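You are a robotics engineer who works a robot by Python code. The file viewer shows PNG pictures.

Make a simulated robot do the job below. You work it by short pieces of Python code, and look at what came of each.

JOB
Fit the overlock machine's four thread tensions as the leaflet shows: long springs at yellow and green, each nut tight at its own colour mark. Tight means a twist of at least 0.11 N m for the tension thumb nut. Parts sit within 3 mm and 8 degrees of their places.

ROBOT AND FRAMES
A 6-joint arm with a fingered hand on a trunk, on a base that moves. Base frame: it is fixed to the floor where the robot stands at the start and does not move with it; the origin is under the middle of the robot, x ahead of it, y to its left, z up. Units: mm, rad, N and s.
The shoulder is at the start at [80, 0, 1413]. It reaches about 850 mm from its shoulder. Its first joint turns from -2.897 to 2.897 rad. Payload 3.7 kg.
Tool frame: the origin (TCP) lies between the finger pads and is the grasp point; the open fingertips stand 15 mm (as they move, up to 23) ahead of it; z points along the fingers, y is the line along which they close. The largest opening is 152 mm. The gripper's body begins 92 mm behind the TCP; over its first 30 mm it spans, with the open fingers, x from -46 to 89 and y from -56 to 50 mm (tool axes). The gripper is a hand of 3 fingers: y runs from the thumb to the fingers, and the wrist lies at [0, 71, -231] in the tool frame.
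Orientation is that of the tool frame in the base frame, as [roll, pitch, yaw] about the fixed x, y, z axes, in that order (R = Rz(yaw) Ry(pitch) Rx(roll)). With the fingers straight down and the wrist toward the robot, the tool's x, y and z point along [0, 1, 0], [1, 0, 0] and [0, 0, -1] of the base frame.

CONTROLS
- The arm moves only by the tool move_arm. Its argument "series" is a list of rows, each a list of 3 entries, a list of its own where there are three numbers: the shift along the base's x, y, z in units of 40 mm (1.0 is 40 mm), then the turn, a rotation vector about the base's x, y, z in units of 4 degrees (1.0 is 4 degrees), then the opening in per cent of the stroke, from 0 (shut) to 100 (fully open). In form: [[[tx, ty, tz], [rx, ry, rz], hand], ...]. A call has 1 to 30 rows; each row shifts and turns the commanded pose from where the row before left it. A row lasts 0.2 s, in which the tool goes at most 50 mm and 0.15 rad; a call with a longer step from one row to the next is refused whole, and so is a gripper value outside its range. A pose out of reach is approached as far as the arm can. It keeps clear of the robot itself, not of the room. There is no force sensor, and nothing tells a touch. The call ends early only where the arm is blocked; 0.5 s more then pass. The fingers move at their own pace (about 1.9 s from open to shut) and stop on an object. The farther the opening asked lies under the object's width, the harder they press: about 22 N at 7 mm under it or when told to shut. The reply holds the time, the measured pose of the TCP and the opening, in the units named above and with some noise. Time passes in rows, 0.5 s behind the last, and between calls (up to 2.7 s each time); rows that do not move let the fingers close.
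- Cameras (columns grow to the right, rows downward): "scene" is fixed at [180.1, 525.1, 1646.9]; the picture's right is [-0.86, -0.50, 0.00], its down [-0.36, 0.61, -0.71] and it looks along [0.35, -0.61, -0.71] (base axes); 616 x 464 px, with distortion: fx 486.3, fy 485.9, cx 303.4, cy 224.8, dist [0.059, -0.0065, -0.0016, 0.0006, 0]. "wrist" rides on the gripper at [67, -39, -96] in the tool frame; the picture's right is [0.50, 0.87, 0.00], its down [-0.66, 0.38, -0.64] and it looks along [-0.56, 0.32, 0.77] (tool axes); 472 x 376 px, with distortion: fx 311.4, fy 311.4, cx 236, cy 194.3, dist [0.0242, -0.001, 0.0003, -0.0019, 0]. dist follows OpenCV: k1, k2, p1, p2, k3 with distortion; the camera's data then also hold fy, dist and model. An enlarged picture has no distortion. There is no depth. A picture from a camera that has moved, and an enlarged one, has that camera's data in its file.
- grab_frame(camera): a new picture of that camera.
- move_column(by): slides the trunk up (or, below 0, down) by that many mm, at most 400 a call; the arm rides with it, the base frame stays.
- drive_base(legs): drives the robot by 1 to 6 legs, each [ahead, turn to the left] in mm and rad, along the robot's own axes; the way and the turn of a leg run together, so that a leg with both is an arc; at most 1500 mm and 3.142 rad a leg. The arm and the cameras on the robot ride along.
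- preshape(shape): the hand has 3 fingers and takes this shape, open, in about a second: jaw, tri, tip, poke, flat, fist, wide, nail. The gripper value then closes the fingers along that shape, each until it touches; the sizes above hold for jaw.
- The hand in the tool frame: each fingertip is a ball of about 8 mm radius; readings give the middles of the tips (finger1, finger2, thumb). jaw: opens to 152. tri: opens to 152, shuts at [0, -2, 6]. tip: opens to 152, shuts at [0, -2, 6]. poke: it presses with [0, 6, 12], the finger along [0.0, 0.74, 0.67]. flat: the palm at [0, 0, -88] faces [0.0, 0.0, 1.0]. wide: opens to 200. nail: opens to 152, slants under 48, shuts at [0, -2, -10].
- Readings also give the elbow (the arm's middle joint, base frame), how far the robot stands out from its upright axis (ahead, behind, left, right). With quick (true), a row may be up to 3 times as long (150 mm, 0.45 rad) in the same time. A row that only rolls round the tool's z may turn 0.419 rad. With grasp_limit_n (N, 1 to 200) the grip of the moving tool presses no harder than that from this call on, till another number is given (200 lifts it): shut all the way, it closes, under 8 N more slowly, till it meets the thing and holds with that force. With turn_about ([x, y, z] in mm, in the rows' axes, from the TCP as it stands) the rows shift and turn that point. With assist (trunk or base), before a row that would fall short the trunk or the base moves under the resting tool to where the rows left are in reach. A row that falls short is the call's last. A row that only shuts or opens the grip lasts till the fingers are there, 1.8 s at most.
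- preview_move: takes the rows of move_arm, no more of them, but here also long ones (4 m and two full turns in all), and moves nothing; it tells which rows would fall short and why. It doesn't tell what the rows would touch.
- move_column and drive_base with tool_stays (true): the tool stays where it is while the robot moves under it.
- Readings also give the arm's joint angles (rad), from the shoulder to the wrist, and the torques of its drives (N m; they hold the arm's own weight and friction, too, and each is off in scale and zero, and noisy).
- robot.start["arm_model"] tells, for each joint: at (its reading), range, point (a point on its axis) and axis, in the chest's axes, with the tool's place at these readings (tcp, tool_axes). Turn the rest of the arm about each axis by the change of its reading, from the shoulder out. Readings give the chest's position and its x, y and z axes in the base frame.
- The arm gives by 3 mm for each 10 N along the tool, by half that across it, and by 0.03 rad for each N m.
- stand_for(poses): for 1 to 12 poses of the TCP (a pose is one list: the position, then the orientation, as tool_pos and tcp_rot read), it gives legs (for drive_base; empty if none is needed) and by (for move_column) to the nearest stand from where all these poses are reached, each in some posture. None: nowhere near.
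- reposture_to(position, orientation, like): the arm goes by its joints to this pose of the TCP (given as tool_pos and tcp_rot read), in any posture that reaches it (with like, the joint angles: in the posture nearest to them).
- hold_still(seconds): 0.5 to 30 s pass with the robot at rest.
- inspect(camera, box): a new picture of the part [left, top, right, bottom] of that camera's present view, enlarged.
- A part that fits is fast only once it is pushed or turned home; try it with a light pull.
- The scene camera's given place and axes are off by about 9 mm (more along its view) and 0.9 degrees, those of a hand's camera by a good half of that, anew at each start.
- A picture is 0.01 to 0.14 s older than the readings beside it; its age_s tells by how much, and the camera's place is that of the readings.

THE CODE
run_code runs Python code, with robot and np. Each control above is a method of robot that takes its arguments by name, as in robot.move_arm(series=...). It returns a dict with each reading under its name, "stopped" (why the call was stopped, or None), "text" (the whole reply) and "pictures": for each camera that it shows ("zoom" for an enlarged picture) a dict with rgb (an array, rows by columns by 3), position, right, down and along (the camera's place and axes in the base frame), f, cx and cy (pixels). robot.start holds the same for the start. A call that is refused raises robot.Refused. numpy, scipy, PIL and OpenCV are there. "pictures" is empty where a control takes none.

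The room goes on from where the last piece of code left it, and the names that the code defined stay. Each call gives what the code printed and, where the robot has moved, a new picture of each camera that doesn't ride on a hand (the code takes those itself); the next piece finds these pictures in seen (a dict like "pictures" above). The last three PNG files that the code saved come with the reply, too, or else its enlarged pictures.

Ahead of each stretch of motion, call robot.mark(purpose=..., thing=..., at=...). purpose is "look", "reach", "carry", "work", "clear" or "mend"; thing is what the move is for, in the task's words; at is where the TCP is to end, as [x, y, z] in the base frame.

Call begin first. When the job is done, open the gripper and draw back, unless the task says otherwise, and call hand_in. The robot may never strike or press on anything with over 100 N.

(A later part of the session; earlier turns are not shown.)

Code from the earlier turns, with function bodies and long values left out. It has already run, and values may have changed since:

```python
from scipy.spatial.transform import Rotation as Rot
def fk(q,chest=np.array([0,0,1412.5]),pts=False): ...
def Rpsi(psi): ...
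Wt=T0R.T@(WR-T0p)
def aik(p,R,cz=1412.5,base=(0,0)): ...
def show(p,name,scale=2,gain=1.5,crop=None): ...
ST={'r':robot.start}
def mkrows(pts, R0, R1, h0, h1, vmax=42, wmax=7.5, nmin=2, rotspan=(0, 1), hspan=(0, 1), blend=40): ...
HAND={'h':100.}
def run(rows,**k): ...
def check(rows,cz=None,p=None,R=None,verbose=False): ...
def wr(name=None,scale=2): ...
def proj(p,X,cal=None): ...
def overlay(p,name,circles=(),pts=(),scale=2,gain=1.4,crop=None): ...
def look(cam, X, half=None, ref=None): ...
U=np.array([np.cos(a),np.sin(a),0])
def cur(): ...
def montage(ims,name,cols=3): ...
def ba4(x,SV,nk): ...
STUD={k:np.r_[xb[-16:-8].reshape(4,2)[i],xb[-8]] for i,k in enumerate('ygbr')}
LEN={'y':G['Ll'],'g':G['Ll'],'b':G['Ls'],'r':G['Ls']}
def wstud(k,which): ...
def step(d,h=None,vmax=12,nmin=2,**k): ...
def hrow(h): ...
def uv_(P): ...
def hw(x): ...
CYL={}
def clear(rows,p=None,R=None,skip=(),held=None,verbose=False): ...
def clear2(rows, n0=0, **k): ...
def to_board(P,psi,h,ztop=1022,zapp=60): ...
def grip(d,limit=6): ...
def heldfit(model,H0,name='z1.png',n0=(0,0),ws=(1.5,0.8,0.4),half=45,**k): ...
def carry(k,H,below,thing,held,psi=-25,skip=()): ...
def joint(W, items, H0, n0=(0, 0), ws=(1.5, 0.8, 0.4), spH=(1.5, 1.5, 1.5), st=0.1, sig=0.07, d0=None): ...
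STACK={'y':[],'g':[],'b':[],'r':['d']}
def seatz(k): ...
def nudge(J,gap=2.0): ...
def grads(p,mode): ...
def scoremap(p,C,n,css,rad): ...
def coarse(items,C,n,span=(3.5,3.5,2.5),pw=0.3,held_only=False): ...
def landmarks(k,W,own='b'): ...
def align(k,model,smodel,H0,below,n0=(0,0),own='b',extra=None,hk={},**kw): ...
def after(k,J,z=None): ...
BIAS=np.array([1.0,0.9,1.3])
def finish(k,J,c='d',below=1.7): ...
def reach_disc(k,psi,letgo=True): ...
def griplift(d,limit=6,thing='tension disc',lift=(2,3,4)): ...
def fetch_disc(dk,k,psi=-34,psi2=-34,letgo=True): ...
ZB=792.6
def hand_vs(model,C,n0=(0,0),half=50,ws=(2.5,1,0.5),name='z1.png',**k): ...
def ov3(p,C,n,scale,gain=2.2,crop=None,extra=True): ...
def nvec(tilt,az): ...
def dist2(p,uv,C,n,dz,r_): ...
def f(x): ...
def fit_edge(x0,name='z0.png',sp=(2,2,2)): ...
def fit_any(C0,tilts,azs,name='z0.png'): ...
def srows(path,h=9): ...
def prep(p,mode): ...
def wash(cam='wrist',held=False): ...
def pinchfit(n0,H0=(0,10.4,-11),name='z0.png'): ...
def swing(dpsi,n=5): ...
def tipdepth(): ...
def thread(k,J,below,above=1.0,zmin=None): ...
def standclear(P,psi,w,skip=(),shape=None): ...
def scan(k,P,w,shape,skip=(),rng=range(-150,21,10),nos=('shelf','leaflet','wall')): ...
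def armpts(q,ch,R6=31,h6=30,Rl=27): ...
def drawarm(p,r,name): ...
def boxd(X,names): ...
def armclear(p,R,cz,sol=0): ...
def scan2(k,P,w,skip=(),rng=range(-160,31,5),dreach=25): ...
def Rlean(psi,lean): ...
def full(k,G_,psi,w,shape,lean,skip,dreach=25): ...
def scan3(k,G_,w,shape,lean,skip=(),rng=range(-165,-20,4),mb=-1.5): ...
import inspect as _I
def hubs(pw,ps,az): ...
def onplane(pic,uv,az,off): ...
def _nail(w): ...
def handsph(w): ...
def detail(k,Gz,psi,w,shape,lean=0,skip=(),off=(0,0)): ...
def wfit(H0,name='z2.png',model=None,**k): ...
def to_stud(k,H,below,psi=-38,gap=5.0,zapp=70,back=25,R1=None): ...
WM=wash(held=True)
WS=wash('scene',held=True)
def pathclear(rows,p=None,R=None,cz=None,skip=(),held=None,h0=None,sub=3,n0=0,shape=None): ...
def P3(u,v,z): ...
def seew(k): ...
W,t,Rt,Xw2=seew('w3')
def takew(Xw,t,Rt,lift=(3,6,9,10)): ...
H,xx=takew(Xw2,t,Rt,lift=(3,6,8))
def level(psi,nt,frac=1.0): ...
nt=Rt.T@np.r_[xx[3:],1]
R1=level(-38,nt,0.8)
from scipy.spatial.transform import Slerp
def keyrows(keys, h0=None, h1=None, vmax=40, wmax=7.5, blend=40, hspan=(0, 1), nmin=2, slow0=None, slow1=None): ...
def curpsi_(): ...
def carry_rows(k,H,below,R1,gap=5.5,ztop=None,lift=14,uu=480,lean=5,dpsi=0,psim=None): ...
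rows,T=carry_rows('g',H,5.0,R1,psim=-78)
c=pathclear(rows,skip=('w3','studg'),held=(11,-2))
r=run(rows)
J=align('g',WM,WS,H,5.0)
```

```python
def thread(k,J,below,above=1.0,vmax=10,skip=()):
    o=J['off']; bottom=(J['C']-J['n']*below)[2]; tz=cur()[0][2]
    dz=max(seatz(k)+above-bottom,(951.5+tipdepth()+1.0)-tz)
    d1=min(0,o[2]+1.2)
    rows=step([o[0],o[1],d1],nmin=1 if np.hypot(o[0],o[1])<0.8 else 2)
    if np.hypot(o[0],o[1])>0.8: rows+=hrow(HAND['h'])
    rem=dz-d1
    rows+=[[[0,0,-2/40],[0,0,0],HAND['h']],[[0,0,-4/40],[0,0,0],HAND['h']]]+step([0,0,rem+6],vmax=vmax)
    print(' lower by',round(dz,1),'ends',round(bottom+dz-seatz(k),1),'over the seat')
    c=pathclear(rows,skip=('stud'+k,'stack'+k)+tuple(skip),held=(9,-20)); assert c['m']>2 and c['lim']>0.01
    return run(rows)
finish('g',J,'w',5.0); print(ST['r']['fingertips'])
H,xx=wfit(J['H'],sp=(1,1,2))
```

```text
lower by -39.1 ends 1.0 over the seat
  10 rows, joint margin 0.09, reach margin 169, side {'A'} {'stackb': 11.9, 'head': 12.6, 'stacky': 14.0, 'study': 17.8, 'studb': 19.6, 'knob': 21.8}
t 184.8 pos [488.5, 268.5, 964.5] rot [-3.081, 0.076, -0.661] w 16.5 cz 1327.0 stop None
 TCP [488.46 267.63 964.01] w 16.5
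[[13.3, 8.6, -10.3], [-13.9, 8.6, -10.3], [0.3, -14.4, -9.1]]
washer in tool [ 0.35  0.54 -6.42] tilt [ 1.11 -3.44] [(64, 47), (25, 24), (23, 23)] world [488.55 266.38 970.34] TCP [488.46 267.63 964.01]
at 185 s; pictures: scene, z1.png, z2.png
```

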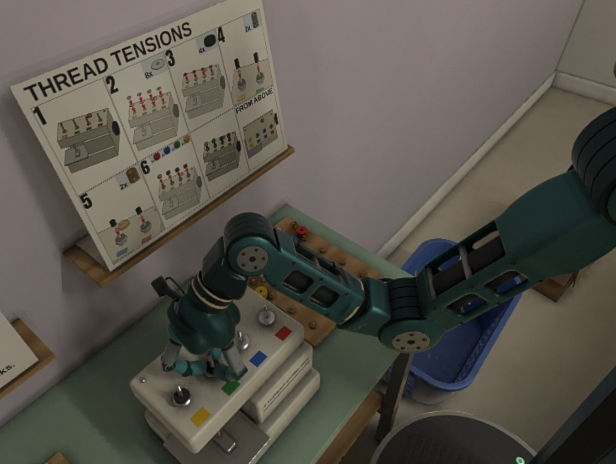

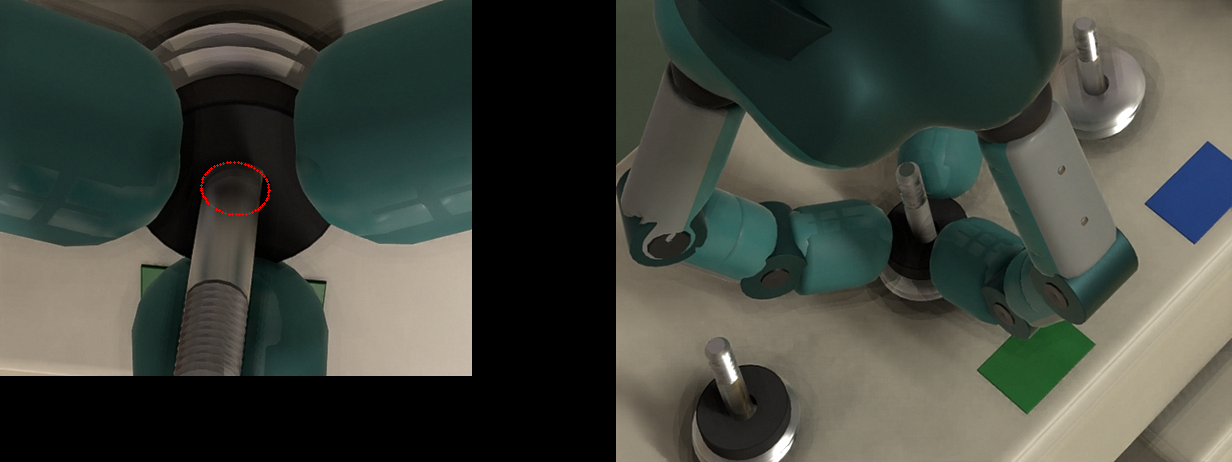

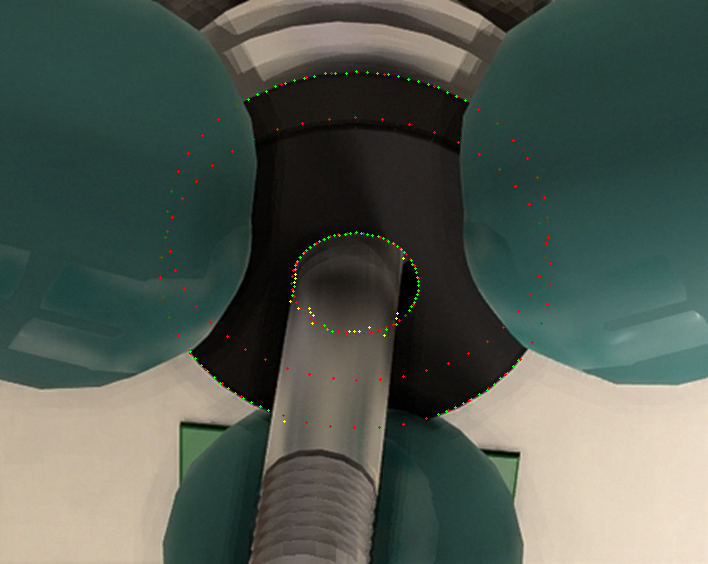

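```python
robot.mark(purpose='clear',thing='washer',at=[float(v) for v in cur()[0]])
r=run(hrow(17.5))
W=wr(); p=look('wrist',STUD['g']+[0,0,10],ref=W,half=55); show(p,'z1.png',1.2,1.5)
cz=ST['r']['chest position'][2]
print('w4 on A / B')
for psi in (-80,-83,-86,-100,-110,-120,-126):
    for ln in (1.2,3):
        Rr=Rlean(psi,ln); print(psi,ln,end=''); pathclear(hrow(17.5),np.r_[CYL['w4'][:2],ZB+8]-Rr@[0,0,-10],Rr,cz=1300,skip=('w4',))
print('springs on B (jaw)')
for k,zz_ in (('L1',14),('L2',14),('S1',10),('S2',10)):
    for ln in (0,4,8): scan3(k,np.r_[CYL[k][:2],ZB+zz_],18,'jaw',ln,skip=('w2','w4'),rng=range(-165,-20,4),mb=0)
```

```text
t 185.8 pos [488.5, 268.5, 964.5] rot [-3.081, 0.076, -0.66] w 25.5 cz 1327.0 stop None
w4 on A / B
-80 1.2  1 rows, joint margin 0.18, reach margin 25, side {'A'} {'wall': -14.2, 'S1': 0.9, 'arm-shelf': 7.0, 'peg7': 14.8, 'pin7': 15.9, 'arm-leaflet': 24.4}
-80 3  1 rows, joint margin 0.18, reach margin 30, side {'A'} {'wall': -10.9, 'S1': 1.1, 'arm-shelf': 12.4, 'peg7': 14.4, 'pin7': 15.6, 'ny': 28.0}
-83 1.2  1 rows, joint margin 0.10, reach margin 26, side {'A'} {'wall': -11.0, 'S1': 3.1, 'arm-shelf': 7.3, 'peg7': 17.0, 'pin7': 18.2, 'arm-leaflet': 24.7}
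-83 3  1 rows, joint margin 0.10, reach margin 31, side {'A'} {'wall': -7.7, 'S1': 3.3, 'arm-shelf': 13.3, 'peg7': 16.6, 'pin7': 17.9, 'arm-leaflet': 29.9}
-86 1.2  1 rows, joint margin 0.02, reach margin 27, side {'A'} {'wall': -7.6, 'S1': 5.3, 'arm-shelf': 7.8, 'peg7': 19.2, 'pin7': 20.4, 'arm-leaflet': 25.1}
-86 3  1 rows, joint margin 0.02, reach margin 31, side {'A'} {'wall': -4.4, 'S1': 5.5, 'arm-shelf': 14.1, 'peg7': 18.8, 'pin7': 20.2, 'peg6': 29.0}
-100 1.2  1 rows, joint margin 0.08, reach margin 26, side {'B'} {'wall': 1.4, 'arm-shelf': 9.2, 'S1': 14.5, 'pin6': 20.9, 'peg6': 21.1, 'arm-leaflet': 24.7}
-100 3  1 rows, joint margin 0.08, reach margin 31, side {'B'} {'wall': 2.7, 'S1': 14.6, 'arm-shelf': 15.8, 'pin6': 19.9, 'peg6': 20.7, 'peg7': 29.1}
-110 1.2  1 rows, joint margin 0.34, reach margin 23, side {'B'} {'wall': 2.3, 'arm-shelf': 8.7, 'pin6': 15.8, 'peg6': 17.4, 'S1': 19.6, 'arm-leaflet': 22.3}
-110 3  1 rows, joint margin 0.35, reach margin 28, side {'B'} {'wall': 3.5, 'pin6': 14.6, 'arm-shelf': 15.2, 'peg6': 17.0, 'S1': 19.7, 'L1': 22.3}
-120 1.2  1 rows, joint margin 0.59, reach margin 19, side {'B'} {'wall': 5.0, 'arm-shelf': 6.6, 'pin6': 14.4, 'L1': 15.2, 'peg6': 16.4, 'arm-leaflet': 18.1}
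-120 3  1 rows, joint margin 0.60, reach margin 23, side {'B'} {'wall': 6.3, 'arm-shelf': 12.9, 'pin6': 13.2, 'L1': 14.8, 'peg6': 16.0, 'S1': 21.9}
-126 1.2  1 rows, joint margin 0.65, reach margin 15, side {'B'} {'arm-shelf': 3.2, 'wall': 7.6, 'L1': 10.6, 'arm-leaflet': 14.6, 'pin6': 15.7, 'peg6': 17.3}
-126 3  1 rows, joint margin 0.72, reach margin 20, side {'B'} {'wall': 8.8, 'L1': 9.5, 'arm-shelf': 10.5, 'pin6': 14.6, 'peg6': 16.8, 'S1': 18.8}
springs on B (jaw)
L1 jaw 0 -69A[0.2ny s36 cz1406] -65A[0.1pin7 s33 cz1403]
L1 jaw 4 
L1 jaw 8 
L2 jaw 0 
L2 jaw 4 -137B[1.1nb s3 cz1329] -133B[1.1nr s3 cz1334] -129B[0.4nr s3 cz1337] -113B[0.1nr s3 cz1346] -97A[4.3nr s3 cz1346] -93A[5.9S2 s3 cz1344]
L2 jaw 8 -101A[1.5nr s16 cz1364] -97A[3.0nr s16 cz1363] -93A[4.7nr s14 cz1362] -89A[4.8S2 s10 cz1360] -85A[4.6S2 s5 cz1357]
S1 jaw 0 
S1 jaw 4 -125B[26.6peg6 s3 cz1312] -121B[28.3peg6 s5 cz1317] -117B[30.2peg6 s6 cz1320] -113B[32.2peg6 s5 cz1324] -109B[34.3peg6 s4 cz1326] -105B[36.4peg6 s4 cz1328]
S1 jaw 8 -145B[15.2pin6 s5 cz1306] -141B[16.5pin6 s8 cz1313] -137B[18.1pin6 s9 cz1319] -133B[20.1pin6 s9 cz1324] -129B[22.3pin6 s10 cz1329] -125B[24.7pin6 s10 cz1333] -121B[27.0peg6 s10 cz1337] -117B[29.0peg6 s9 cz1340] -113B[31.0peg6 s8 cz1343] -109B[33.1peg6 s8 cz1345] -105B[34.9pin5 s7 cz1347]
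S2 jaw 0 -129B[0.9L2 s3 cz1320] -125B[2.4L2 s5 cz1323] -121B[4.1nr s6 cz1325] -117B[3.9nr s6 cz1327]
S2 jaw 4 -129B[1.3nr s9 cz1343] -125B[2.7nr s10 cz1345] -121B[4.0nr s11 cz1347] -117B[3.8nr s11 cz1348]
S2 jaw 8 -129B[1.3nr s22 cz1361] -125B[2.6nr s23 cz1363] -121B[4.0nr s25 cz1364] -117B[3.7nr s26 cz1365]
at 186 s; pictures: scene, z1.png
```

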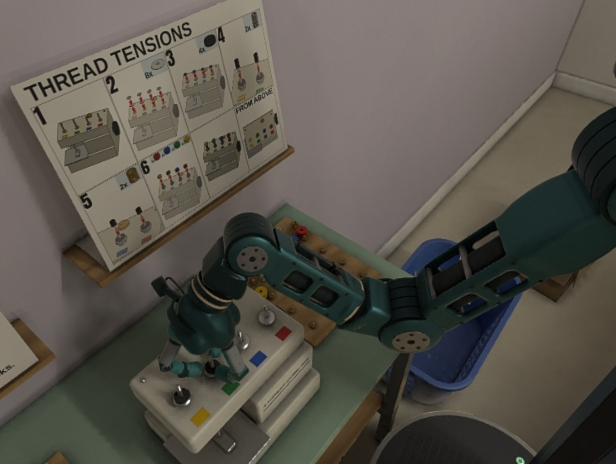

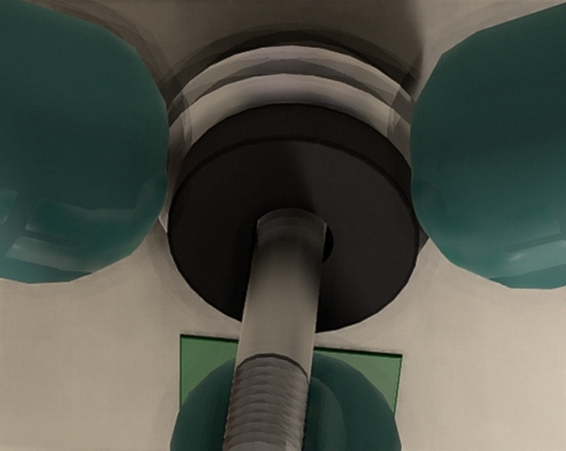

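```python
from scipy.interpolate import PchipInterpolator
def posrows(Ps,h): return [[list((Ps[i+1][0]-Ps[i][0])/40),list(np.degrees(Rot.from_matrix(Ps[i+1][1]@Ps[i][1].T).as_rotvec())/4),float(h)] for i in range(len(Ps)-1)]
pa,Ra=cur(); cz=ST['r']['chest position'][2]; ch=np.array([0,0,cz])
pU=np.r_[pa[:2],1022]; pV=P3(450,190,1024)
qU=aik(pU,Ra,cz)[0]; qV=aik(pV,Rlean(-42,4),cz)[0]
R2=Rpsi(-136.5); G2=np.r_[CYL['w2'][:2],ZB+8+1]+[1.0-0.8,-1.1,0]-R2@[0,-0.4,-10]
pE=G2+[0,0,34]-U*8; qE=aik(pE,R2,cz)[0]
qa=aik(pa,Ra,cz)[0]
print(qa,qU,qV,qE)
qM1=np.array([0.0,0.12,0,2.15,0.3,-1.85,1.9]); qM2=np.array([0.25,0.1,0,2.05,0.1,-1.85,0.0]); qM3=np.array([0.25,0.25,0,1.7,-0.4,-1.55,-1.7])
for q in (qM1,qM2,qM3): print(uv_(fk(q,ch)[0]))
tk=np.array([0,3,5,10,16,21,25.]); sp=PchipInterpolator(tk,np.array([qa,qU,qV,qM1,qM2,qM3,qE]))
Ps=[fk(sp(t),ch) for t in np.arange(3,25.01)]
rows0=mkrows([pa,pU],Ra,Ra,17.5,17.5,vmax=25)
rowsS=posrows(Ps,17.5)
pathclear(rows0,skip=('stackg',)); c=pathclear(rowsS,pU,Ra)
for (p_,R_),r_ in zip(Ps[1:],rowsS): print(uv_(p_).round(),round(np.linalg.norm(r_[0])*40),round(np.radians(np.linalg.norm(r_[1])*4),2),round(np.degrees(np.arccos(-R_[2,2]))))
```

```text
[-0.47  0.5   0.    1.78  0.35 -1.59  2.87] [-0.47  0.61  0.    1.85  0.35 -1.75  2.93] [-0.16  0.46  0.    2.19  0.43 -1.97  2.75] [ 0.1   0.53  0.    1.19 -0.47 -1.2  -2.38]
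[449.02  60.1  905.81]
[541.1    9.64 921.61]
[534.36 -14.6  842.73]
  4 rows, joint margin 0.07, reach margin 170, side {'A'} {'studg': 9.2, 'stackb': 11.7, 'head': 14.8, 'stacky': 15.3, 'study': 17.3, 'studb': 18.3}
  22 rows, joint margin 0.03, reach margin 67, side {'A', 'B'} {'nb': 14.5, 'ng': 16.0, 'head': 16.1, 'pin1': 18.3, 'pin5': 18.8, 'pin6': 22.3}
[ 444.  278. 1032.] 78 0.07 4
[ 450.  190. 1024.] 88 0.09 4
[447. 159. 993.] 44 0.08 6
[441. 131. 961.] 43 0.1 9
[436. 106. 932.] 38 0.12 14
[437.  82. 912.] 31 0.15 20
[449.  60. 906.] 26 0.17 26
[469.  37. 909.] 31 0.2 33
[491.  16. 915.] 31 0.24 41
[512.  -0. 922.] 27 0.27 48
[529.  -7. 927.] 19 0.29 53
[539.  -4. 927.] 11 0.31 57
[541.  10. 922.] 15 0.31 57
[541.  23. 911.] 17 0.34 56
[541.  25. 896.] 15 0.37 52
[539.  16. 877.] 21 0.38 44
[536.   0. 858.] 25 0.36 33
[534. -15. 843.] 21 0.29 24
[539. -20. 832.] 13 0.25 17
[553. -17. 826.] 15 0.25 10
[575.  -6. 824.] 24 0.23 4
code131:17: RuntimeWarning: invalid value encountered in arccos
  for (p_,R_),r_ in zip(Ps[1:],rowsS): print(uv_(p_).round(),round(np.linalg.norm(r_[0])*40),round(np.radians(np.linalg.norm(r_[1])*4),2),round(np.degrees(np.arccos(-R_[2,2]))))
Traceback (most recent call last):
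  File "code131", line 17, in <module>
    for (p_,R_),r_ in zip(Ps[1:],rowsS): print(uv_(p_).round(),round(np.linalg.norm(r_[0])*40),round(np.radians(np.linalg.norm(r_[1])*4),2),round(np.degrees(np.arccos(-R_[2,2]))))
                                                                                                                                            ~~~~~^^^^^^^^^^^^^^^^^^^^^^^^^^^^^^^^^
ValueError: cannot convert float NaN to integer
at 186 s; pictures: none, as the robot has not moved
```

```python
def qw(Wp,q4,q5,q6):
    Rr=Rpsi(-60); q=aik(Wp-Rr@Wt,Rr,cz)[0].copy(); q[4:]=q4,q5,q6; return q
pV=P3(455,170,1022); qV=aik(pV,Rlean(-42,5),cz)[0]
pS=P3(560,10,880); qS=aik(pS,R2,cz)[0]
for q in (qV,qS): print(q,uv_(fk(q,ch)[0]+fk(q,ch)[1]@Wt))
qM1=qw(P3(405,20,1205),0.35,-1.93,1.9); qM2=qw(P3(405,-20,1165),0.1,-1.93,0.0); qM3=qw(P3(440,10,1135),-0.3,-1.75,-1.6)
tk=np.array([0,3,7,12,19,25,29.]); sp=PchipInterpolator(tk,np.array([qa,qU,qV,qM1,qM2,qM3,qS]))
Ps=[fk(sp(t),ch) for t in np.arange(3,29.01)]
rowsS=posrows(Ps,17.5); c=pathclear(rowsS,pU,Ra); pathclear(rowsS,pU,Ra,n0=4)
for (p_,R_),r_ in zip(Ps[1:],rowsS): print(uv_(p_).round(),round(np.linalg.norm(r_[0])*40),round(np.radians(np.linalg.norm(r_[1])*4),2),round(np.degrees(np.arccos(min(1,-R_[2,2])))))
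```

```text
[-0.1   0.45  0.    2.2   0.47 -1.97  2.71] [ 398.22  109.57 1248.37]
[ 0.1   0.43  0.    1.58 -0.44 -1.45 -2.5 ] [ 502.64   51.38 1110.45]
  26 rows, joint margin 0.03, reach margin 130, side {'A', 'B'} {'studg': 27.0, 'shelf': 33.0, 'studb': 35.8, 'studr': 36.4, 'leaflet': 45.7, 'study': 45.7}
  26 rows, joint margin 0.03, reach margin 130, side {'A', 'B'} {'shelf': 33.0, 'leaflet': 45.7, 'studr': 61.9, 'arm-shelf': 66.3, 'ng': 70.0, 'stackr': 70.9}
[ 432.  326. 1027.] 28 0.02 5
[ 441.  274. 1031.] 54 0.05 4
[ 449.  215. 1029.] 59 0.06 4
[ 455.  170. 1022.] 46 0.05 5
[ 465.  136. 1011.] 37 0.06 7
[ 478.  100. 1002.] 39 0.09 12
[492.  64. 996.] 39 0.12 18
[504.  32. 992.] 35 0.14 25
[516.   6. 991.] 28 0.16 31
[527. -14. 993.] 23 0.19 38
[540. -30. 996.] 21 0.22 45
[ 553.  -40. 1001.] 17 0.24 51
[ 565.  -42. 1005.] 13 0.26 57
[ 575.  -38. 1007.] 11 0.27 62
[ 581.  -28. 1006.] 12 0.27 64
[ 583.  -15. 1002.] 14 0.26 65
[582.  -1. 996.] 15 0.26 64
[580.  12. 986.] 17 0.27 61
[574.  23. 972.] 18 0.27 56
[566.  30. 956.] 20 0.28 50
[556.  34. 937.] 21 0.28 43
[545.  34. 919.] 21 0.27 34
[538.  31. 904.] 18 0.27 26
[539.  25. 892.] 13 0.27 17
[547.  17. 884.] 13 0.27 9
[560.  10. 880.] 16 0.26 0
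at 186 s; pictures: none, as the robot has not moved
```

```python
pU=np.r_[pa[:2],1026]; qU=aik(pU,Ra,cz)[0]; qV=aik(P3(460,170,1020),Rlean(-44,9),cz)[0]
qM1[5]=qM2[5]=-1.9
sp=PchipInterpolator(tk,np.array([qa,qU,qV,qM1,qM2,qM3,qS])); Ps=[fk(sp(t),ch) for t in np.arange(3,29.01)]
rows0=[[[0,0,z/40],[0,0,0],17.5] for z in np.array([12,22,19,8.5])/61.5*(1026-pa[2])]
rowsS=posrows(Ps,17.5); rows=rows0+rowsS; c=pathclear(rows,skip=('stackg',)); assert c['lim']>0.05 and c['m']>7
pv=robot.preview_move(series=rows); print(pv['text'][:300]); assert 'every row is in reach' in pv['text']
robot.mark(purpose='reach',thing='washer',at=[float(v) for v in G2])
r=run(rows,quick=True); print(r['joint angles'],c['p'])
W,t,Rt,Xw=seew('w2')
```

```text
30 rows, joint margin 0.07, reach margin 130, side {'A', 'B'} {'studg': 9.2, 'stackb': 12.1, 'head': 15.6, 'stacky': 15.9, 'study': 17.3, 'studb': 18.3}
every row is in reach
fingertips at the last pose, as now bent (base frame): [[532.0, -99.0, 890.0], [558.0, -74.0, 890.0], [567.0, -109.0, 890.0]]
t 192.3 pos [553.3, -94.2, 880.0] rot [3.136, -0.008, -2.38] w 26.3 cz 1327.0 stop None
[0.099, 0.435, 0.0, 1.573, -0.438, -1.457, -2.51] [552.15 -94.14 880.01]
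washer in tool [-32.52 -34.33  80.17] [(72, 67), (37, 22), (41, 41)] world [-2.09  0.39  2.32] [0.1  0.12 0.3  0.   0.  ] TCP [552.65 -94.76 880.49]
at 192 s; pictures: scene, z1.png, z2.png
```

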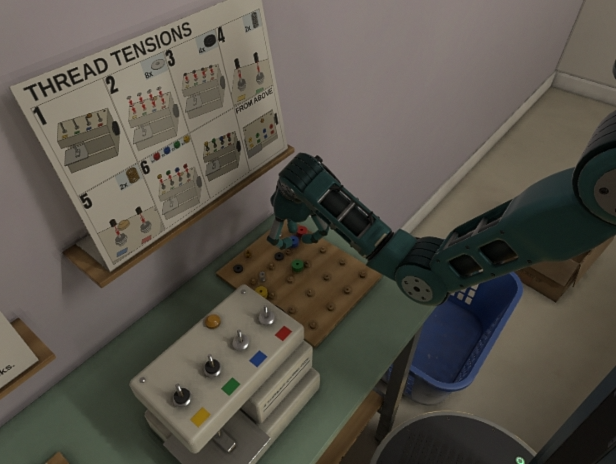

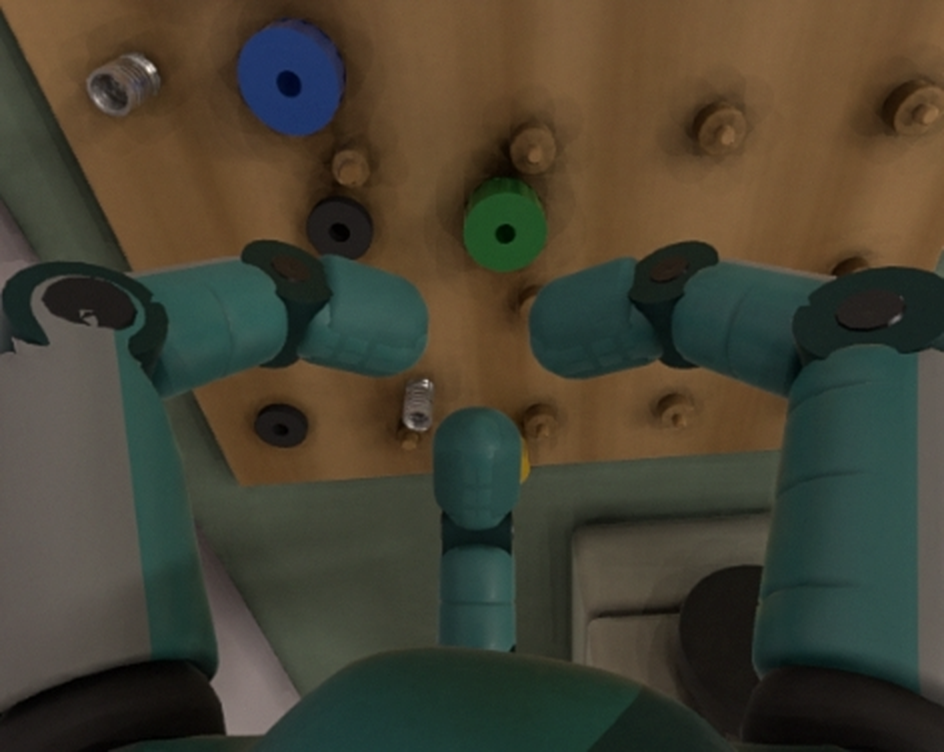

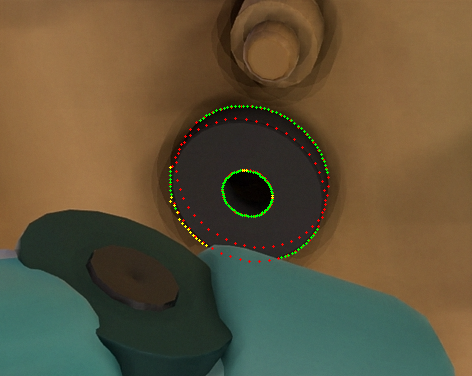

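```python
pa,Ra=cur(); E2=G2+[0,0,17]
rows=keyrows([(pa,Ra),(E2+[0,0,28],R2),(E2,R2)],h1=17.0,blend=25,hspan=(0,0.01)); 
for r_ in rows: r_[2]=17.5
c=pathclear(rows,skip=('w2',)); assert c['m']>3
run(rows); W,t,Rt,Xw=seew('w2')
off=Xw-np.r_[CYL['w2'][:2],797.6]
ims=[]
for k,zt,rr in (('ng',811.3,13.35),('pin5',807,3.3),('pin6',807,3.3)):
    X=np.r_[CYL[k][:2],zt]+off; p=look('wrist',X,ref=W,half=50); ims.append(overlay(p,None,[(X,rr)]+([(X-[0,0,6],5.5)] if k!='ng' else [(X,3.35)]),scale=1,gain=1.8))
montage(ims,'z0.png',3)
```

```text
5 rows, joint margin 0.50, reach margin 52, side {'B'} {'pin5': 8.0, 'ng': 8.9, 'pin6': 8.9, 'peg5': 11.4, 'peg6': 12.8, 'L2': 15.1}
t 193.7 pos [599.6, -96.3, 808.7] rot [-3.134, 0.0, -2.379] w 26.3 cz 1327.0 stop None
washer in tool [0.7  0.63 9.36] [(72, 71), (55, 50), (41, 41)] world [-2.32  0.09  1.99] [0.03 0.1  0.16 0.   0.  ] TCP [599.85 -97.51 808.95]
at 194 s; pictures: scene, z1.png, z2.png, z0.png
```

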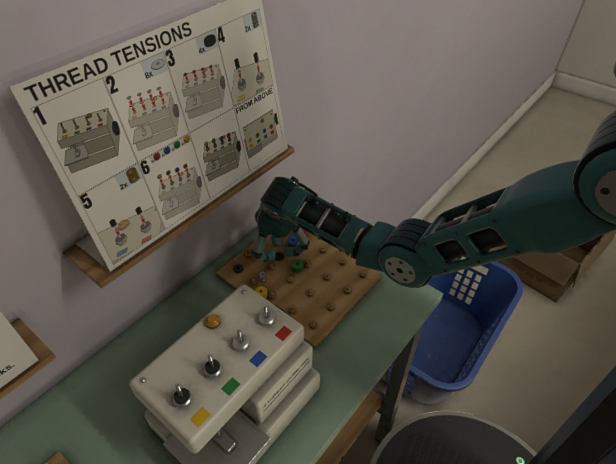

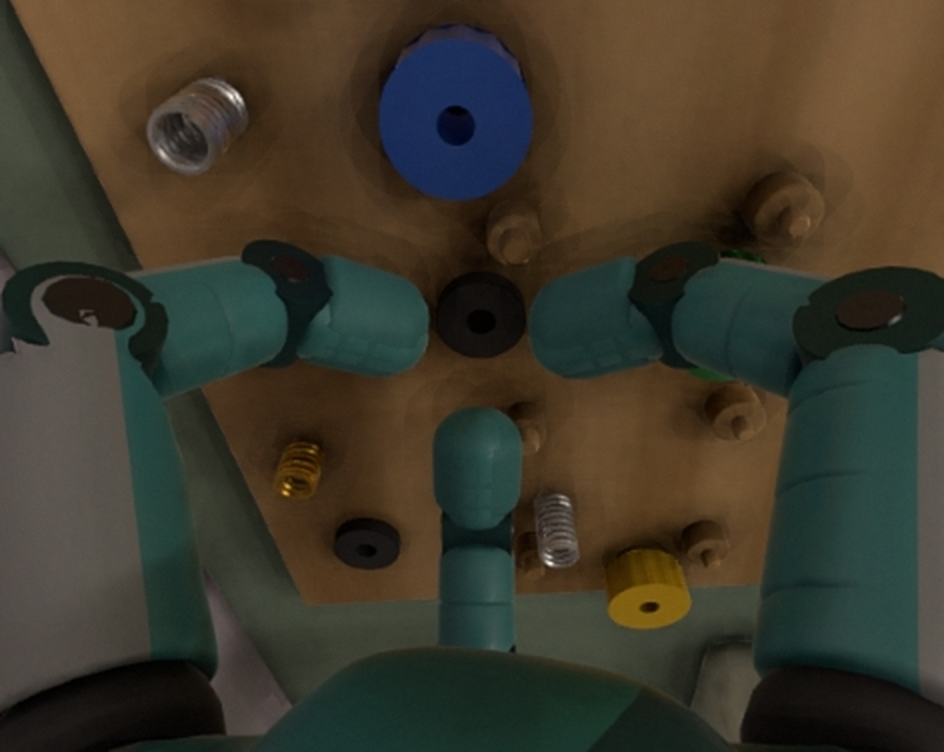

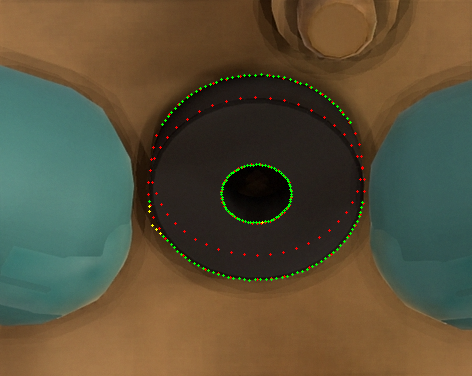

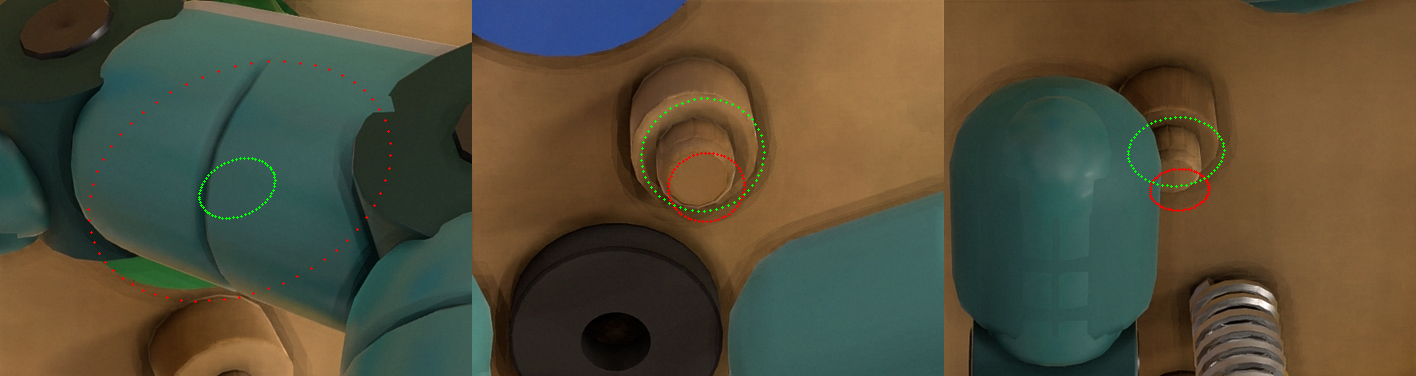

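```python
Rg=Rpsi(-135.7); Pg=Xw-Rg@[0,0.6,-8.3]
rows=keyrows([(t,Rt),(np.r_[Pg[:2],t[2]-4],Rg),(Pg,Rg)],blend=2,slow0=4,slow1=4,vmax=6)
print(len(rows)); r=run(rows+hrow(17.5)); print(r['fingertips']); H,xx=wfit([0,0.6,-7.8],tilt=False,model=wash())
W=wr('z1.png')
```

```text
4
t 194.9 pos [600.8, -99.1, 791.2] rot [3.14, 0.003, -2.371] w 26.3 cz 1327.0 stop None
[[17.7, 10.8, -10.0], [-19.6, 11.2, -9.6], [0.4, -21.2, -10.5]]
washer in tool [-0.51  1.67 -8.93] tilt [-0. -0.] [(72, 72), (45, 36), (39, 39)] world [600.06 -97.95 799.56] TCP [600.86 -99.48 790.63]
at 195 s; pictures: scene, z2.png, z1.png
```

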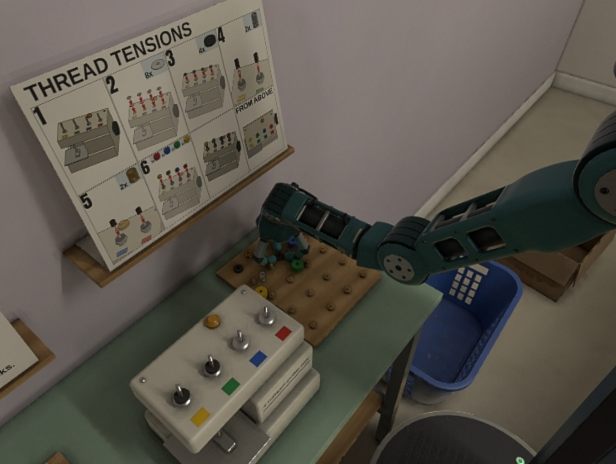

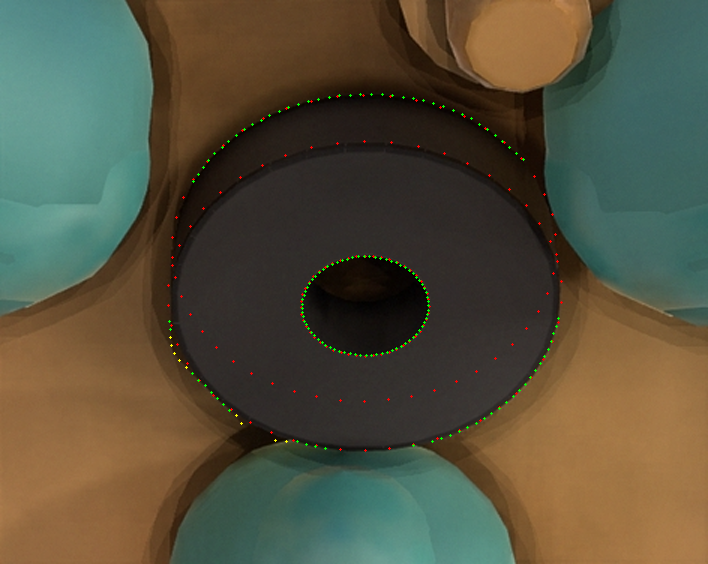

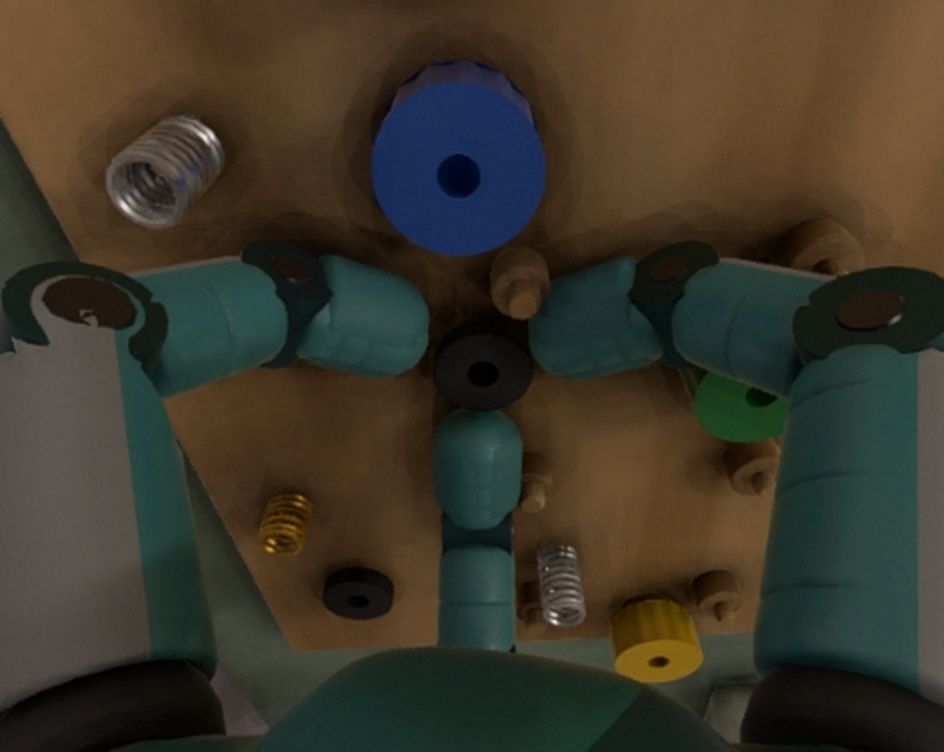

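```python
r=run(hrow(0)*4,grasp_limit_n=5); print(r['fingertips']); H,xx=wfit([0,0.5,-8.7],tilt=False)
assert 15.5<r['gripper_width']<20.5 and H[2]<-7.0
robot.mark(purpose='carry',thing='washer',at=[float(v) for v in np.r_[STUD['b'][:2],964.5]])
r=run([[[0,0,z/40],[0,0,0],0] for z in (3,6,9,8)],grasp_limit_n=4); print(r['fingertips'])
H,xx=wfit(H,sp=(1,1,1.5))
```

```text
t 196.5 pos [601.5, -98.2, 791.3] rot [3.14, 0.003, -2.371] w 17.2 cz 1327.0 stop None
[[14.5, 8.7, -10.5], [-15.2, 8.3, -9.9], [0.4, -14.8, -11.1]]
washer in tool [  2.07  -0.75 -10.25] tilt [-0.  0.] [(47, 14), (25, 13), (19, 8)] world [ 599.37 -100.82  801.4 ] TCP [600.34 -98.8  791.16]
t 198.0 pos [600.0, -98.4, 816.2] rot [-3.142, 0.003, -2.371] w 17.1 cz 1327.0 stop None
[[14.5, 8.7, -10.5], [-14.1, 7.7, -10.8], [0.4, -14.8, -11.1]]
washer in tool [ 1.15  0.22 -6.96] tilt [0.13 0.16] [(72, 71), (22, 18), (24, 24)] world [599.58 -99.86 823.48] TCP [600.57 -99.19 816.52]
at 198 s; pictures: scene, z2.png
```

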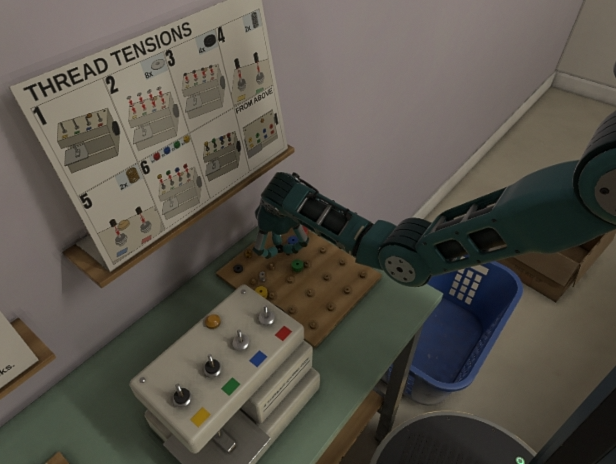

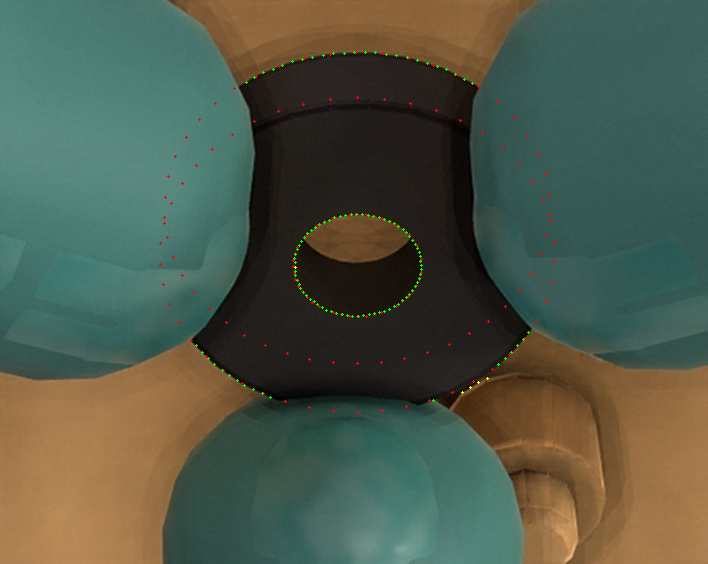

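```python
CYL.pop('w2')
R1=Rpsi(-99)
rows,T=carry_rows('b',H,5.0,R1,psim=-118,lift=10,lean=2,gap=6); c=pathclear(rows,skip=('studb',),held=(11,-2)); print(check(rows).round(2)); assert c['m']>5 and c['lim']>0.03 and c['side']=={'B'}
r=run(rows); print(r['fingertips'],r['joint angles']); assert 14<r['gripper_width']<20
W=wr('z1.png'); H,xx=wfit(H,sp=(1,1,1.5)); p=look('scene',xx[:3]-[0,0,10]); overlay(p,'z0.png',[(xx[:3],11)],scale=1.3)
```

```text
15 rows, joint margin 0.07, reach margin 62, side {'B'} {'pin5': 17.2, 'ng': 18.3, 'pin6': 18.8, 'studr': 21.1, 'peg5': 21.8, 'studg': 22.2}
[0.62 0.59 0.49 0.31 0.17 0.15 0.15 0.14 0.1  0.07 0.07 0.08 0.09 0.11 0.14]
t 201.4 pos [476.4, 208.4, 996.3] rot [3.141, 0.001, -1.73] w 16.2 cz 1327.0 stop None
[[14.8, 8.0, -9.9], [-14.1, 7.7, -10.8], [0.4, -14.8, -11.1]] [-0.59, 0.52, 0.0, 1.925, -0.475, -1.862, -2.667]
washer in tool [ 0.62  0.39 -5.8 ] tilt [-1.73  1.3 ] [(65, 59), (23, 23), (25, 25)] world [ 476.36  207.72 1002.4 ] TCP [476.83 208.28 996.6 ]
at 201 s; pictures: scene, z1.png, z2.png, z0.png
```

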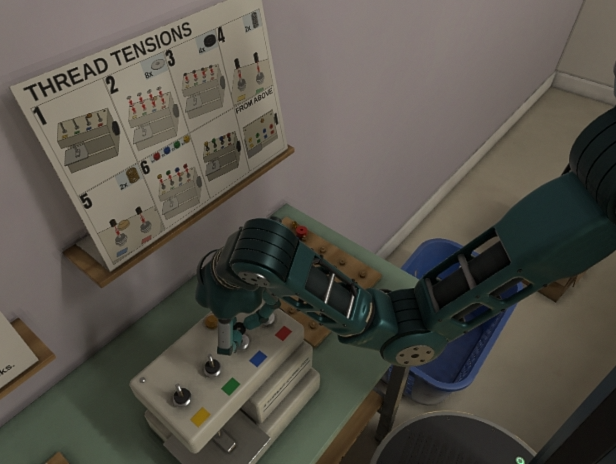

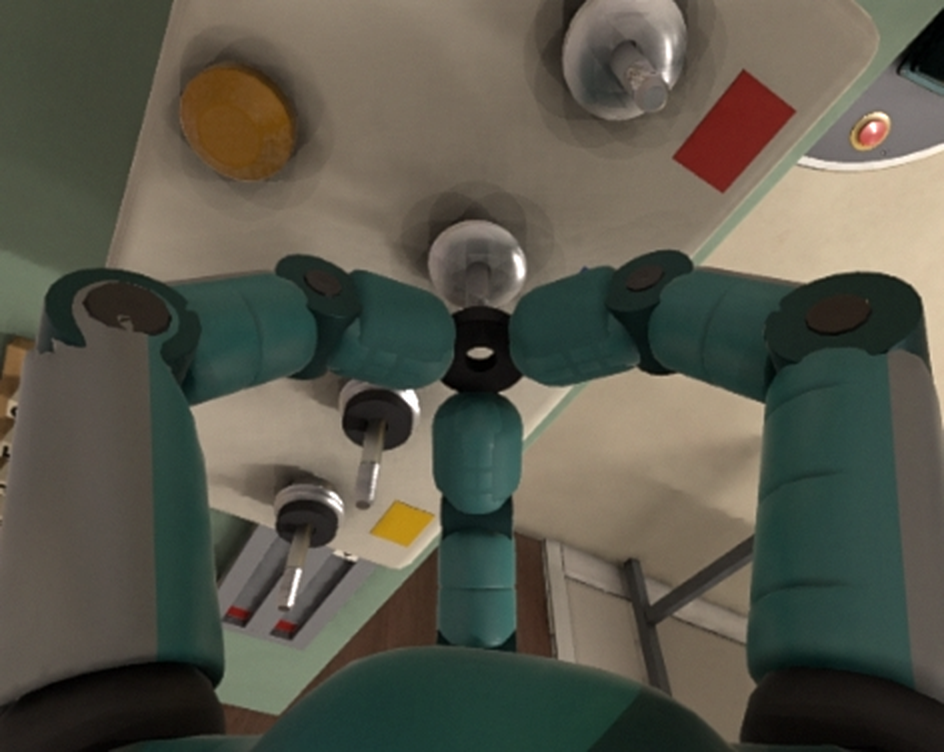

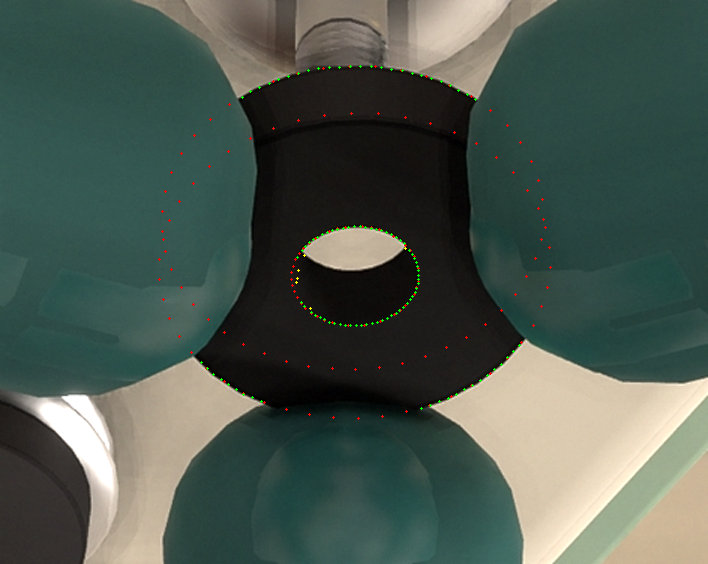

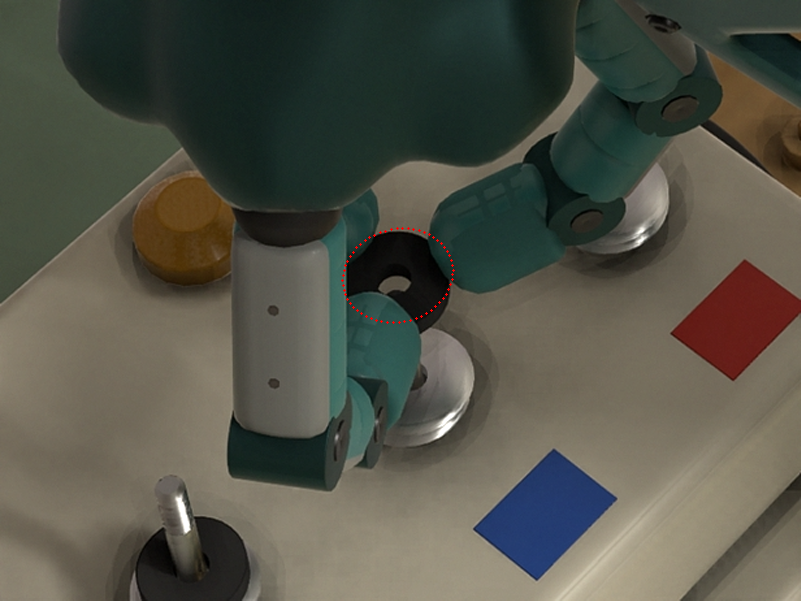

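```python
def landmarks(k,W,own='b'):
    items=[]
    hasS=lambda n:any(c in STACK[n] for c in 'LS')
    p=look('wrist',STUD[k]+[0,0,LEN[k]-14],ref=W,half=45)
    css=wstud(k,own)
    for c in css:
        if c['id']=='b': c['arcs']=[(-50,51)]
    if css: items.append((p,css,STUD[k]))
    for n in 'rbgy':
        if n==k or 'n' in STACK[n]: continue
        X=STUD[n]+[0,0,LEN[n]-6]; u,v=proj(W,X)[0]
        if not (15<u<457 and 15<v<361): continue
        p=look('wrist',X,ref=W,half=40); css=wstud(n,'t' if hasS(n) else 'tb')
        for c in css: c['nf']=True
        items.append((p,css,STUD[n]))
    return items
J=align('b',WM,WS,H,5.0)
```

```text
held [ 0.37  0.57 -5.37] tilt [-1.74  0.91] coarse [ 0.42  0.84 -0.12] pose fix [ 0.55  0.7   0.13 -2.25 -0.57  0.54] 
  [('wh', 68, 60), ('wh', 24, 24), ('wh', 25, 24), ('sh', 34, 25), ('sh', 10, 10), ('sh', 8, 8), ('wb', 17, 17), ('wt', 20, 18), ('wb', 22, 22), ('wt', 19, 19), ('wb', 18, 18), ('wt', 22, 22), ('wb', 22, 22)] 
  to tip [ 0.67 -0.27 -3.1 ] quality 0.83
at 201 s; pictures: z0.png
```

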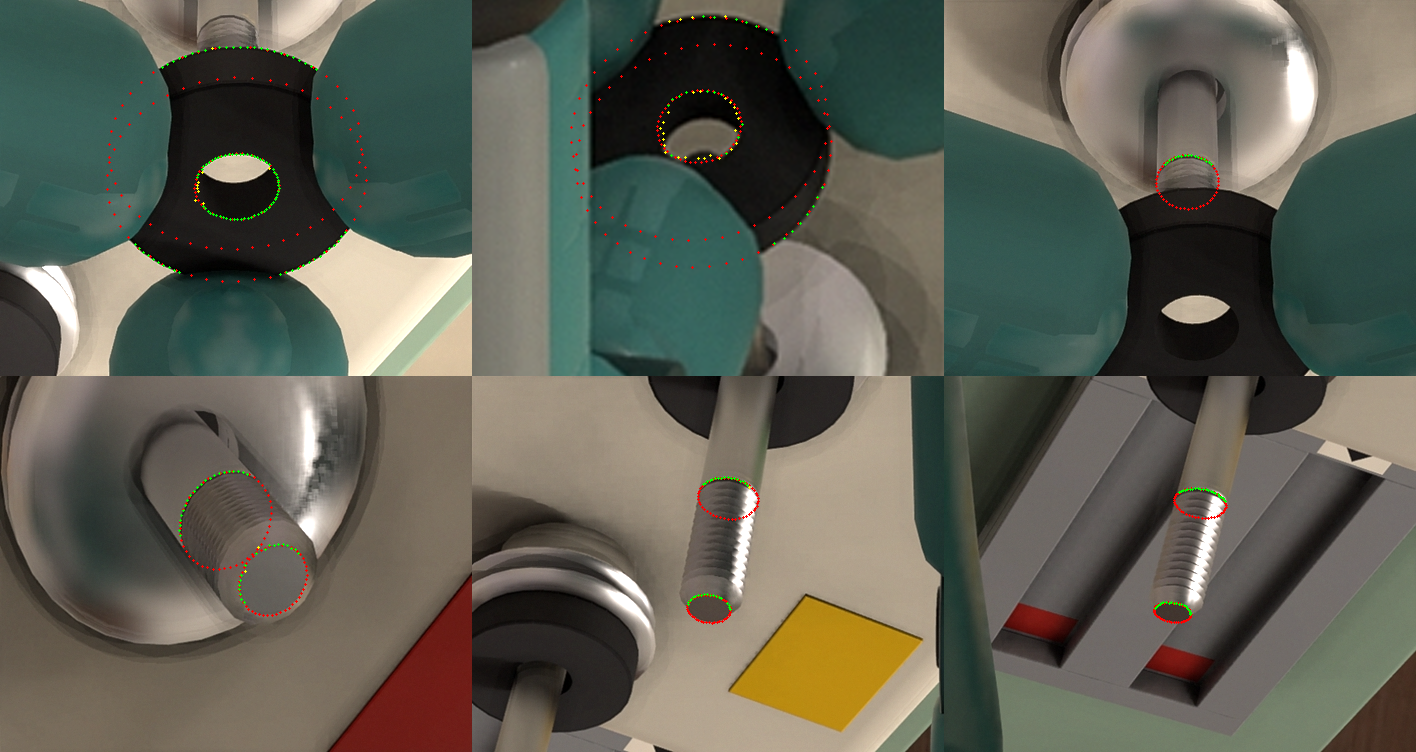

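```python
finish('b',J,'w',5.0); print(ST['r']['fingertips'])
```

```text
lower by -31.5 ends 1.0 over the seat
  7 rows, joint margin 0.15, reach margin 191, side {'B'} {'knob': 11.3, 'stackr': 12.6, 'stackg': 13.1, 'head': 14.9, 'studr': 16.6, 'studg': 17.7}
t 203.1 pos [477.0, 209.5, 964.6] rot [3.139, 0.003, -1.728] w 16.8 cz 1326.9 stop None
 TCP [477.68 209.05 964.9 ] w 16.8
[[15.2, 9.6, -10.8], [-14.1, 7.7, -10.8], [0.4, -14.8, -11.1]]
at 203 s; pictures: scene, z1.png
```

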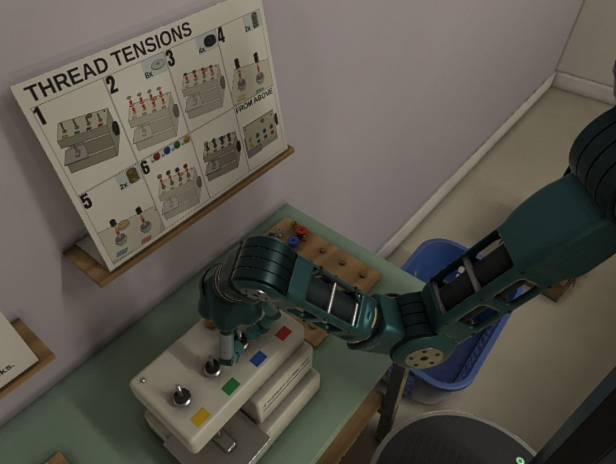

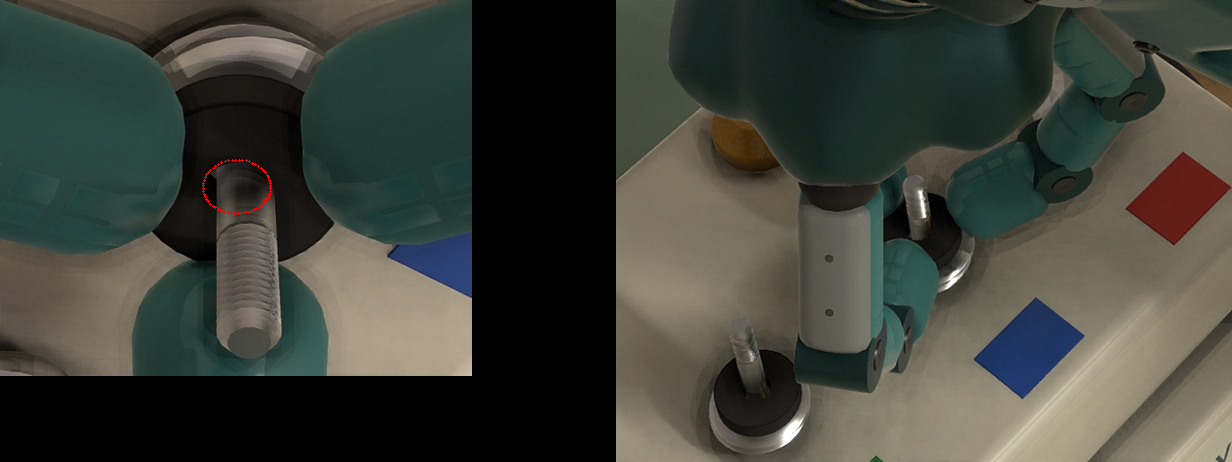

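```python
robot.mark(purpose='clear',thing='washer',at=[float(v) for v in cur()[0]])
r=run(hrow(17.5))
W=wr(); p=look('wrist',STUD['b']+[0,0,10],ref=W,half=55); show(p,'z0.png',1.0,1.5)
pa,Ra=cur(); R4=Rlean(-116,4); R4b=Rlean(-116,1.8)
X4=np.r_[CYL['w4'][:2],797.6]+[-2,0,1.8]; G4=X4-R4b@[0,-0.4,-8.3]; pathclear(hrow(17.5),G4,R4b,skip=('w4',))
E4=G4+[0,0,10]
ks=[(pa,Ra),(np.r_[pa[:2],1024],Ra),(P3(478,125,1014),None),(P3(515,75,915),None),(G4-U*55+[0,0,42],R4),(G4-U*4+[0,0,26],R4),(E4,Rlean(-116,2.5))]
rows=keyrows(ks,blend=35,slow1=7); c=pathclear(rows,skip=('w4','stackb')); pathclear(rows[:-3],n0=4); print(check(rows).round(2))
```

```text
t 204.3 pos [477.0, 209.7, 965.1] rot [3.141, 0.003, -1.728] w 25.6 cz 1327.0 stop None
  1 rows, joint margin 0.57, reach margin 11, side {'B'} {'wall': 6.5, 'arm-shelf': 11.4, 'pin6': 12.9, 'peg6': 14.5, 'L1': 16.0, 'S1': 22.7}
  16 rows, joint margin 0.06, reach margin 18, side {'B'} {'arm-shelf': 6.4, 'wall': 7.1, 'studb': 9.0, 'L1': 13.8, 'knob': 14.3, 'stackr': 14.8}
  13 rows, joint margin 0.06, reach margin 73, side {'B'} {'L1': 16.5, 'pin7': 25.6, 'studr': 27.4, 'peg7': 30.8, 'ny': 31.1, 'arm-shelf': 32.0}
[0.2  0.13 0.07 0.06 0.07 0.08 0.11 0.13 0.16 0.2  0.27 0.36 0.44 0.48 0.51 0.54]
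at 204 s; pictures: scene, z0.png
```

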